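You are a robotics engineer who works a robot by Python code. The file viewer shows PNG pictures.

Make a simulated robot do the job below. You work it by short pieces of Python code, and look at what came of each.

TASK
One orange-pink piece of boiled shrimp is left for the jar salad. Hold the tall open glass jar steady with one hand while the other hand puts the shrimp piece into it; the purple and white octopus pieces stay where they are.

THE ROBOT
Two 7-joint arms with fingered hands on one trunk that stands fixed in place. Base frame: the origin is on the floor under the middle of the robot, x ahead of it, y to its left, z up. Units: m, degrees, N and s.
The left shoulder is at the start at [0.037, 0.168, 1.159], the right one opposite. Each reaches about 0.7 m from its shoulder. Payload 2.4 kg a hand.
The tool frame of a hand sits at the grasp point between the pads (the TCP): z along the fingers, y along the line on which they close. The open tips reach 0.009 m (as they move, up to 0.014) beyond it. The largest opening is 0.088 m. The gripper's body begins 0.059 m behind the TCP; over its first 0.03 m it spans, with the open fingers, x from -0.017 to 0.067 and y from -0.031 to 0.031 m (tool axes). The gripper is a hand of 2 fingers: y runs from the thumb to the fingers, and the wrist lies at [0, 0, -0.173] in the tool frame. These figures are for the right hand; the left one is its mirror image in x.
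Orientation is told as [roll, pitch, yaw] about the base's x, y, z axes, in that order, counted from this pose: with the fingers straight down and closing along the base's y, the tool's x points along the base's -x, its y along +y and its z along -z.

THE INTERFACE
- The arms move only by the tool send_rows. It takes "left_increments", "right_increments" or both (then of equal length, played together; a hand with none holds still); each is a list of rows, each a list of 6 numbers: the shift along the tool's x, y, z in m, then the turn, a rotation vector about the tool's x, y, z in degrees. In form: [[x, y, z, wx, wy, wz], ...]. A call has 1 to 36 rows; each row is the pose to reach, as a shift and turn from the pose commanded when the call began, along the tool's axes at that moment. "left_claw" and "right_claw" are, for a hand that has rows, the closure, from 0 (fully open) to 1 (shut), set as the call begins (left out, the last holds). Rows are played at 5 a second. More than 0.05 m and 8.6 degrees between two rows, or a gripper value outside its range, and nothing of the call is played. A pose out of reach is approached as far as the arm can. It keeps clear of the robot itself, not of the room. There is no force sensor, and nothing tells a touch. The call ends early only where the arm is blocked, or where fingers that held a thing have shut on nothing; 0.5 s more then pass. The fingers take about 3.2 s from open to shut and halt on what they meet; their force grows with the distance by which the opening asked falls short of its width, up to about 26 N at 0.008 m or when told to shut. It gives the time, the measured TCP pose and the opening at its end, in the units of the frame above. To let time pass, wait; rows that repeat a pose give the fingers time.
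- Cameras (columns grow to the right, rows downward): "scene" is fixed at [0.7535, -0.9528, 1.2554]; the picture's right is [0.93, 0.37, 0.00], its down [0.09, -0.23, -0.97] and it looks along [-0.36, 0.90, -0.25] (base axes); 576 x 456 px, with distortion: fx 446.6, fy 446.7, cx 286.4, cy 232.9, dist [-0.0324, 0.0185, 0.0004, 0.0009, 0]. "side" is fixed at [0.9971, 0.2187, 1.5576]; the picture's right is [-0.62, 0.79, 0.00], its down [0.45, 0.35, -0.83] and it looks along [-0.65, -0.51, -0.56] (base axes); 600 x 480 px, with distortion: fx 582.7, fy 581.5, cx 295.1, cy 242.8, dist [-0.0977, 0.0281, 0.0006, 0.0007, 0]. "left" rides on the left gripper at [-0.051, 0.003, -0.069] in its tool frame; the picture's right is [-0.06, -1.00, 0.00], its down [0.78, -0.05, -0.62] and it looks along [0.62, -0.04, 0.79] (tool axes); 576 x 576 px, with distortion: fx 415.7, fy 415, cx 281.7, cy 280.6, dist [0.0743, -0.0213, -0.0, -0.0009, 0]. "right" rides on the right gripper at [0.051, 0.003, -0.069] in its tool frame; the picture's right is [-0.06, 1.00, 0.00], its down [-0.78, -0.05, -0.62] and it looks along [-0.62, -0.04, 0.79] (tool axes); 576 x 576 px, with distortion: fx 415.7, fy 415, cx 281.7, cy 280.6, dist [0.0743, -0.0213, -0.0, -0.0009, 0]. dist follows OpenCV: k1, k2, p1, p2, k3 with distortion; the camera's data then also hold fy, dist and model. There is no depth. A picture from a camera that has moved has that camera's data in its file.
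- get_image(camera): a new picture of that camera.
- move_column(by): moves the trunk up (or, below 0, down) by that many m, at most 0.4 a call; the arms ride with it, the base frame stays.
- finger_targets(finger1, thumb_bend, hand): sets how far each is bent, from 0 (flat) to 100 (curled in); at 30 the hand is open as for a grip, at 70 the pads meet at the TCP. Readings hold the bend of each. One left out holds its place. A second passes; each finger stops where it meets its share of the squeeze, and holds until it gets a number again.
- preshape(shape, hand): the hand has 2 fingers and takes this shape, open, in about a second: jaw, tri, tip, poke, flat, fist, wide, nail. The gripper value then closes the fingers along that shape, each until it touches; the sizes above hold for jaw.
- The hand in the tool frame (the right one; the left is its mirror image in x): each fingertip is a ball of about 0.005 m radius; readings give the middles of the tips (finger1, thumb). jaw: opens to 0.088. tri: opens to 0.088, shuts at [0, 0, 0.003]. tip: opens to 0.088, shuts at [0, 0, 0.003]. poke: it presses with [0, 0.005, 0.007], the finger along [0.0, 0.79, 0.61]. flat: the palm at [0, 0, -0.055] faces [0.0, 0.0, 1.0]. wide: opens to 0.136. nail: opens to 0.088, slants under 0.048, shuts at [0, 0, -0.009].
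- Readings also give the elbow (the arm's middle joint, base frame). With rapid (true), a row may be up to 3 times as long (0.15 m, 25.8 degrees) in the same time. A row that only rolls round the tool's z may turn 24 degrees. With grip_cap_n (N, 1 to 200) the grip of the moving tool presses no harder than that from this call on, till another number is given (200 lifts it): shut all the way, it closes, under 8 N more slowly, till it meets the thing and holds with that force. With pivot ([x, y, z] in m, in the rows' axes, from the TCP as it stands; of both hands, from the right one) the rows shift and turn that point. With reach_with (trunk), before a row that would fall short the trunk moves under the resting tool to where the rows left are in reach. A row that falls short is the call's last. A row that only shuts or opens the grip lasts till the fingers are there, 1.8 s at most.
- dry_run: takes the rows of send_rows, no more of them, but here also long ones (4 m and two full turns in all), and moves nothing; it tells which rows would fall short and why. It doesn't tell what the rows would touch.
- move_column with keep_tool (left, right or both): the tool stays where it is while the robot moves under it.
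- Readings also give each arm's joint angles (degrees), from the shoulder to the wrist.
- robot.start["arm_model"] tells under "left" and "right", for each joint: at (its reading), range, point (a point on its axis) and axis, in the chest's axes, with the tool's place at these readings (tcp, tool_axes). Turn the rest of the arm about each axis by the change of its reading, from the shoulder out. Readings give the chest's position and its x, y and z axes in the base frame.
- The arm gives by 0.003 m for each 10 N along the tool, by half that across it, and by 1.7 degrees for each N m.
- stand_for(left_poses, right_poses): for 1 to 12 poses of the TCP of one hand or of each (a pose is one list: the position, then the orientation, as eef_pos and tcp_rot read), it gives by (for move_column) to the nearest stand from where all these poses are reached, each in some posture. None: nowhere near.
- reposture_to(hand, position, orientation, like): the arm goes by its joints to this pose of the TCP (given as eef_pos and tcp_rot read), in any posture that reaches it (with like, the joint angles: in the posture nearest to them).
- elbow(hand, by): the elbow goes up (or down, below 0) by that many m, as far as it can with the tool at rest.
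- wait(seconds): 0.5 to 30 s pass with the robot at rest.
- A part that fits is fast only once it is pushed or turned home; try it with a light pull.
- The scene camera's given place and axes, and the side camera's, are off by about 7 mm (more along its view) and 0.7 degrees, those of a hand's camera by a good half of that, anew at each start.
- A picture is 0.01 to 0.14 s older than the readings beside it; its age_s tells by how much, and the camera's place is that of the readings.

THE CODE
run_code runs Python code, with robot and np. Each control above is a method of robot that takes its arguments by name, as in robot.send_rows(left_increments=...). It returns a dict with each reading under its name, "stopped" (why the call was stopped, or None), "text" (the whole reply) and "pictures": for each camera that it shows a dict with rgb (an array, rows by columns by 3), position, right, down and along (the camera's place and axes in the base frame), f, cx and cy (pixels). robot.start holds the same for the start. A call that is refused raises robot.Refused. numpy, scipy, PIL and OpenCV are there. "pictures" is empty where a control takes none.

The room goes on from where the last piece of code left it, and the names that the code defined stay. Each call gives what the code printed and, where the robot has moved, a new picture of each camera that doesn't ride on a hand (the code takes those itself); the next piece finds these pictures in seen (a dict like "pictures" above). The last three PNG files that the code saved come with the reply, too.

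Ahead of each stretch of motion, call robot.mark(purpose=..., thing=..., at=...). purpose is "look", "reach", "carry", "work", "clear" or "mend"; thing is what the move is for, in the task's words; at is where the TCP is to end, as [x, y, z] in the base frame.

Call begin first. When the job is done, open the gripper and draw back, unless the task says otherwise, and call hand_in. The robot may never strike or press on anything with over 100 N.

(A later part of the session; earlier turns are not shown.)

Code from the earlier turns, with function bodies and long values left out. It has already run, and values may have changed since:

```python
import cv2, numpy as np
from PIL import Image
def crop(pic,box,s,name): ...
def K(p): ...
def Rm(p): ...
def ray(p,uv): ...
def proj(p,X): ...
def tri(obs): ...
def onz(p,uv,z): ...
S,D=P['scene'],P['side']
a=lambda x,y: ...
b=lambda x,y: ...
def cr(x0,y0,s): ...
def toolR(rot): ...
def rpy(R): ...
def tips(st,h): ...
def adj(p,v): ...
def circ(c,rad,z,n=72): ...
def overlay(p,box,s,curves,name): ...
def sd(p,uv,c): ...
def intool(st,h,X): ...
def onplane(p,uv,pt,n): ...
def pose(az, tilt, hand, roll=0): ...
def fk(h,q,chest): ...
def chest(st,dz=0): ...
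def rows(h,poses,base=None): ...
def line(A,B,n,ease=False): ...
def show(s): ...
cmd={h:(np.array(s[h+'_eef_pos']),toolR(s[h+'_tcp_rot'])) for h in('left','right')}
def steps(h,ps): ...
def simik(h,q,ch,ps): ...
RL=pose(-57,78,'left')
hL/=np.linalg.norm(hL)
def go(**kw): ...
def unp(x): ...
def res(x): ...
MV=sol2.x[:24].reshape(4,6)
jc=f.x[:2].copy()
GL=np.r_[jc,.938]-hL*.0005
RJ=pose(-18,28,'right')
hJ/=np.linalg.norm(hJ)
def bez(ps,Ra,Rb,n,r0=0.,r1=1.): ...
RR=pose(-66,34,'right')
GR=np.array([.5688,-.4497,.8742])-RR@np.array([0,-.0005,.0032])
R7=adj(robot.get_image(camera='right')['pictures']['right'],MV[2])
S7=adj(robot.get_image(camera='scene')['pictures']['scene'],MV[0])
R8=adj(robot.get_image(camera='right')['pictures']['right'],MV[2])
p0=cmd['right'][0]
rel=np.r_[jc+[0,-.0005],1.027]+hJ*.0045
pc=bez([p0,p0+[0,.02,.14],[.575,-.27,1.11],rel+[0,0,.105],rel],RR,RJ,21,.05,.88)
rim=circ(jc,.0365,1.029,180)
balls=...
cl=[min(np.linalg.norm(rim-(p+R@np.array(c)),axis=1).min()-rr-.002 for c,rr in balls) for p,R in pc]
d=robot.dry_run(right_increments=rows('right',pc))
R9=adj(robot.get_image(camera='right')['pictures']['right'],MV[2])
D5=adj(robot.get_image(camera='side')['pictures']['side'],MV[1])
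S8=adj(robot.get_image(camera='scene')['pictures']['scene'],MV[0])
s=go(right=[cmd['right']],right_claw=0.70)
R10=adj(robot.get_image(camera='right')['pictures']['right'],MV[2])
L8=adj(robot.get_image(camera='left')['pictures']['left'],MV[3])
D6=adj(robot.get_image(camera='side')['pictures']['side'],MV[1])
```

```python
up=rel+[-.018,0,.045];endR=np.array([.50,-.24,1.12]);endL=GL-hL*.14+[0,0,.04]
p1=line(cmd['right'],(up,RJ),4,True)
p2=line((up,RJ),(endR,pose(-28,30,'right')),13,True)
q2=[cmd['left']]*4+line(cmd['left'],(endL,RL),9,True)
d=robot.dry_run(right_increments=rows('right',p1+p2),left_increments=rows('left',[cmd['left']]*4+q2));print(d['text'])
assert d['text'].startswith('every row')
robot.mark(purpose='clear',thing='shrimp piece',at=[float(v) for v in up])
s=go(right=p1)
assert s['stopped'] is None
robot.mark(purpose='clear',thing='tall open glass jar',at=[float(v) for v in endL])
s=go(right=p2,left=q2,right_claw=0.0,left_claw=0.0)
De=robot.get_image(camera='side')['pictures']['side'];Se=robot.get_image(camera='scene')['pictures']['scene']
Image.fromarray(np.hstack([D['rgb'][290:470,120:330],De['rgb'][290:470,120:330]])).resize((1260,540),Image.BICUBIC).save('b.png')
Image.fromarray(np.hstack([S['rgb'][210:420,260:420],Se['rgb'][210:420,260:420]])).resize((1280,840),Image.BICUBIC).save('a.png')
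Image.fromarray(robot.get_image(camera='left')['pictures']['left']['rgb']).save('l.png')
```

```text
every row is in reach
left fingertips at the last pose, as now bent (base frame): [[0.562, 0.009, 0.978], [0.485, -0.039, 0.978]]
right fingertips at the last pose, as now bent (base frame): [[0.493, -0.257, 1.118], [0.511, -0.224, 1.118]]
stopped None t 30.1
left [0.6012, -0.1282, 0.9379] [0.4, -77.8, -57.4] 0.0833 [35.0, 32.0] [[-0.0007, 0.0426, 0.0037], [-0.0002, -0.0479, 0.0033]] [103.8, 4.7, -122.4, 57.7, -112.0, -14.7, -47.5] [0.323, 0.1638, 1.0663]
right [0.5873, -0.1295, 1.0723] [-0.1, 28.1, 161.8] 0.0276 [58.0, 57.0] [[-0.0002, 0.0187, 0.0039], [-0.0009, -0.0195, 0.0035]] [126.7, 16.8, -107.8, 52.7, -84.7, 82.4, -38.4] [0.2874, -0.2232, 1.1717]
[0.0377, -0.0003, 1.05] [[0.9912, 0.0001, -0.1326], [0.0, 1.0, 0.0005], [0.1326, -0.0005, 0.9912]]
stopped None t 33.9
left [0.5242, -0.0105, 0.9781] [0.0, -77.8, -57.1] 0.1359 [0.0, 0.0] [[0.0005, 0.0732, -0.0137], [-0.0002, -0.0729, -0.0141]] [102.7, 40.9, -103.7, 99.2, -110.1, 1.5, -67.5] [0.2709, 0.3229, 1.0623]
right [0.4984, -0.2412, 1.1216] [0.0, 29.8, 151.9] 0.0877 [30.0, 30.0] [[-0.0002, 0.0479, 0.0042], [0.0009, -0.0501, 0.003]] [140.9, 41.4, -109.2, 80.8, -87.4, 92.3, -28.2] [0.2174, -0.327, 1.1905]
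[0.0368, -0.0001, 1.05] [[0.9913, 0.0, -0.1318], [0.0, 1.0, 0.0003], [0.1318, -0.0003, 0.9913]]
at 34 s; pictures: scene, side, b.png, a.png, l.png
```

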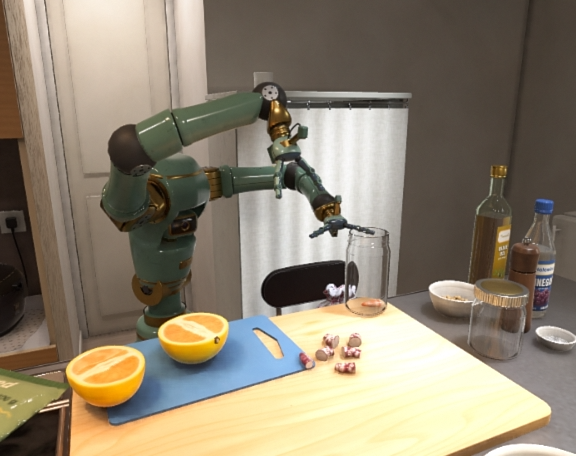

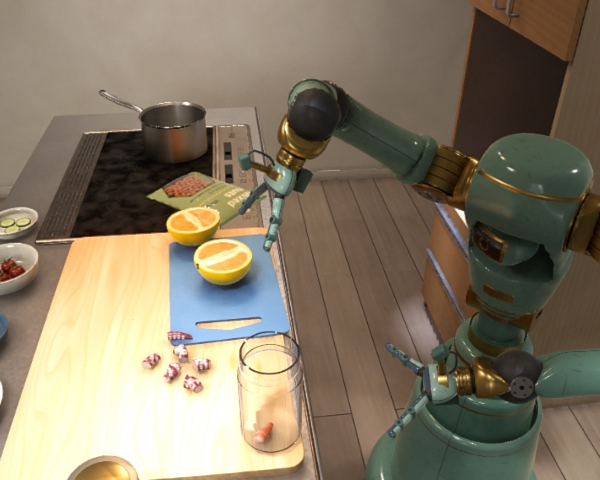

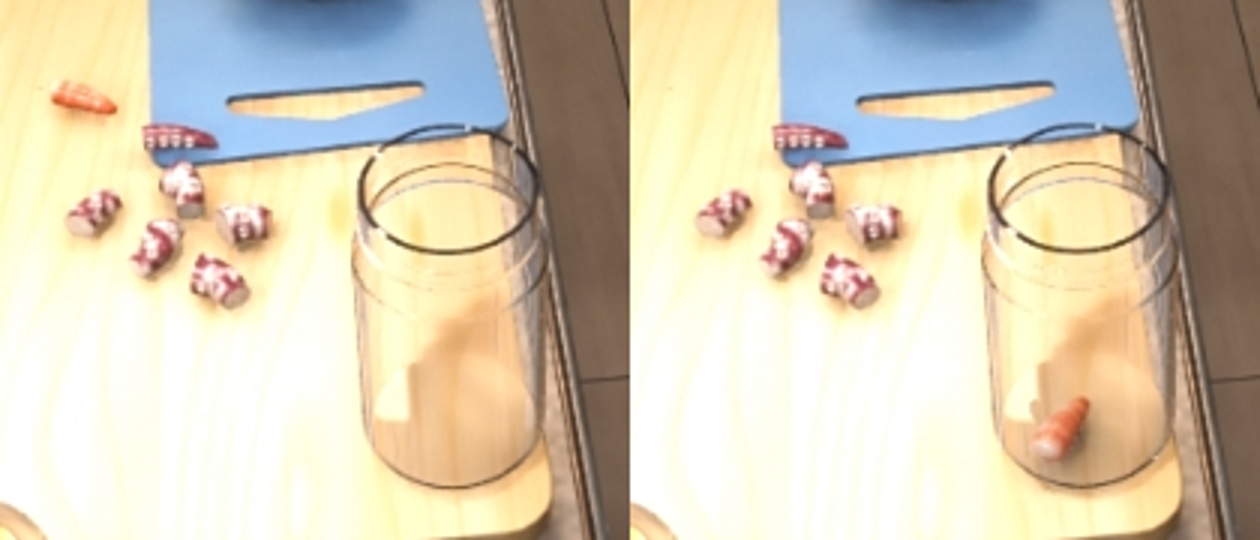

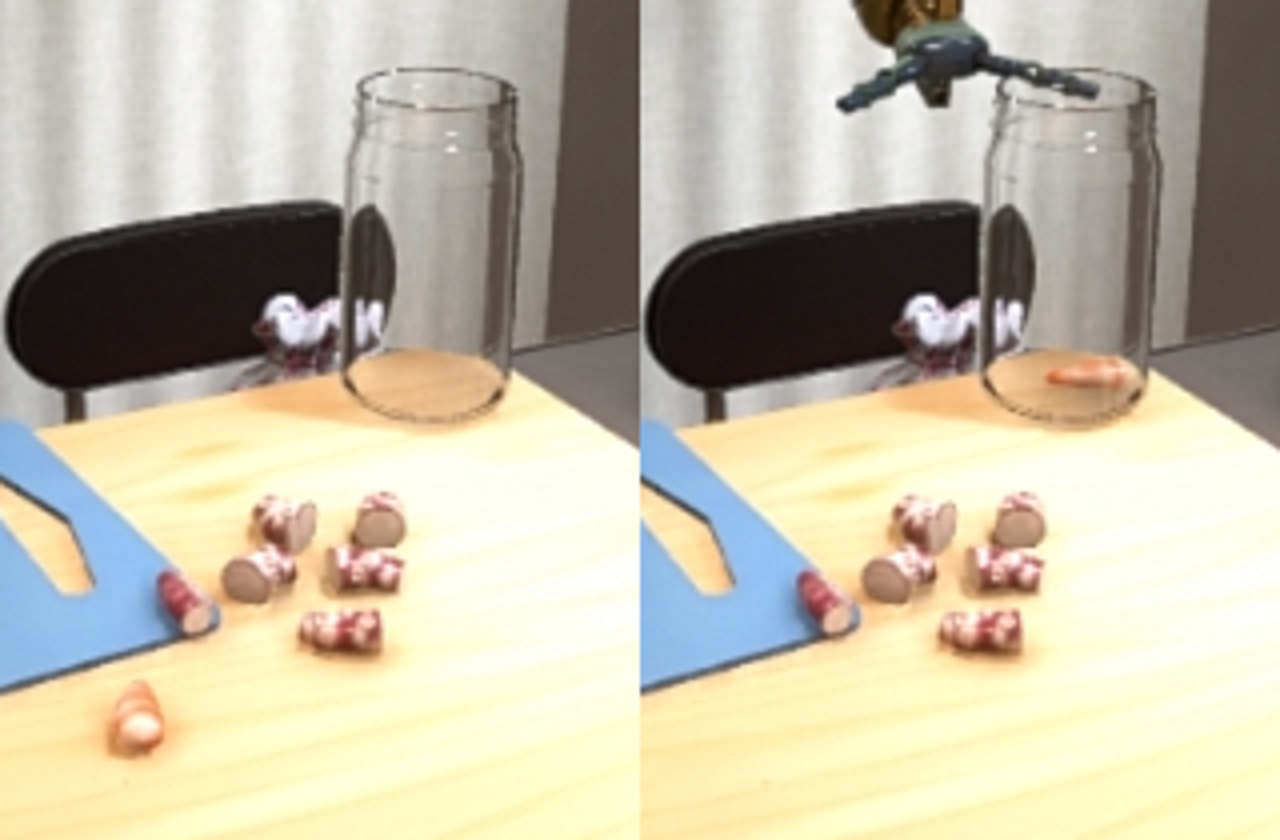

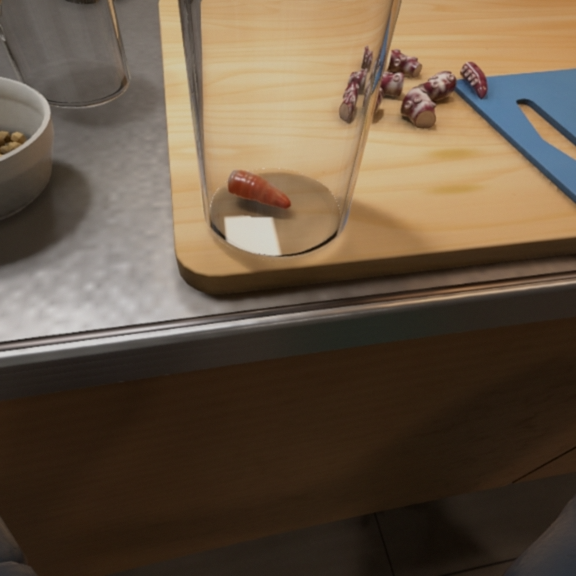

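Request:
hand_in()

```text
Handed in.
```

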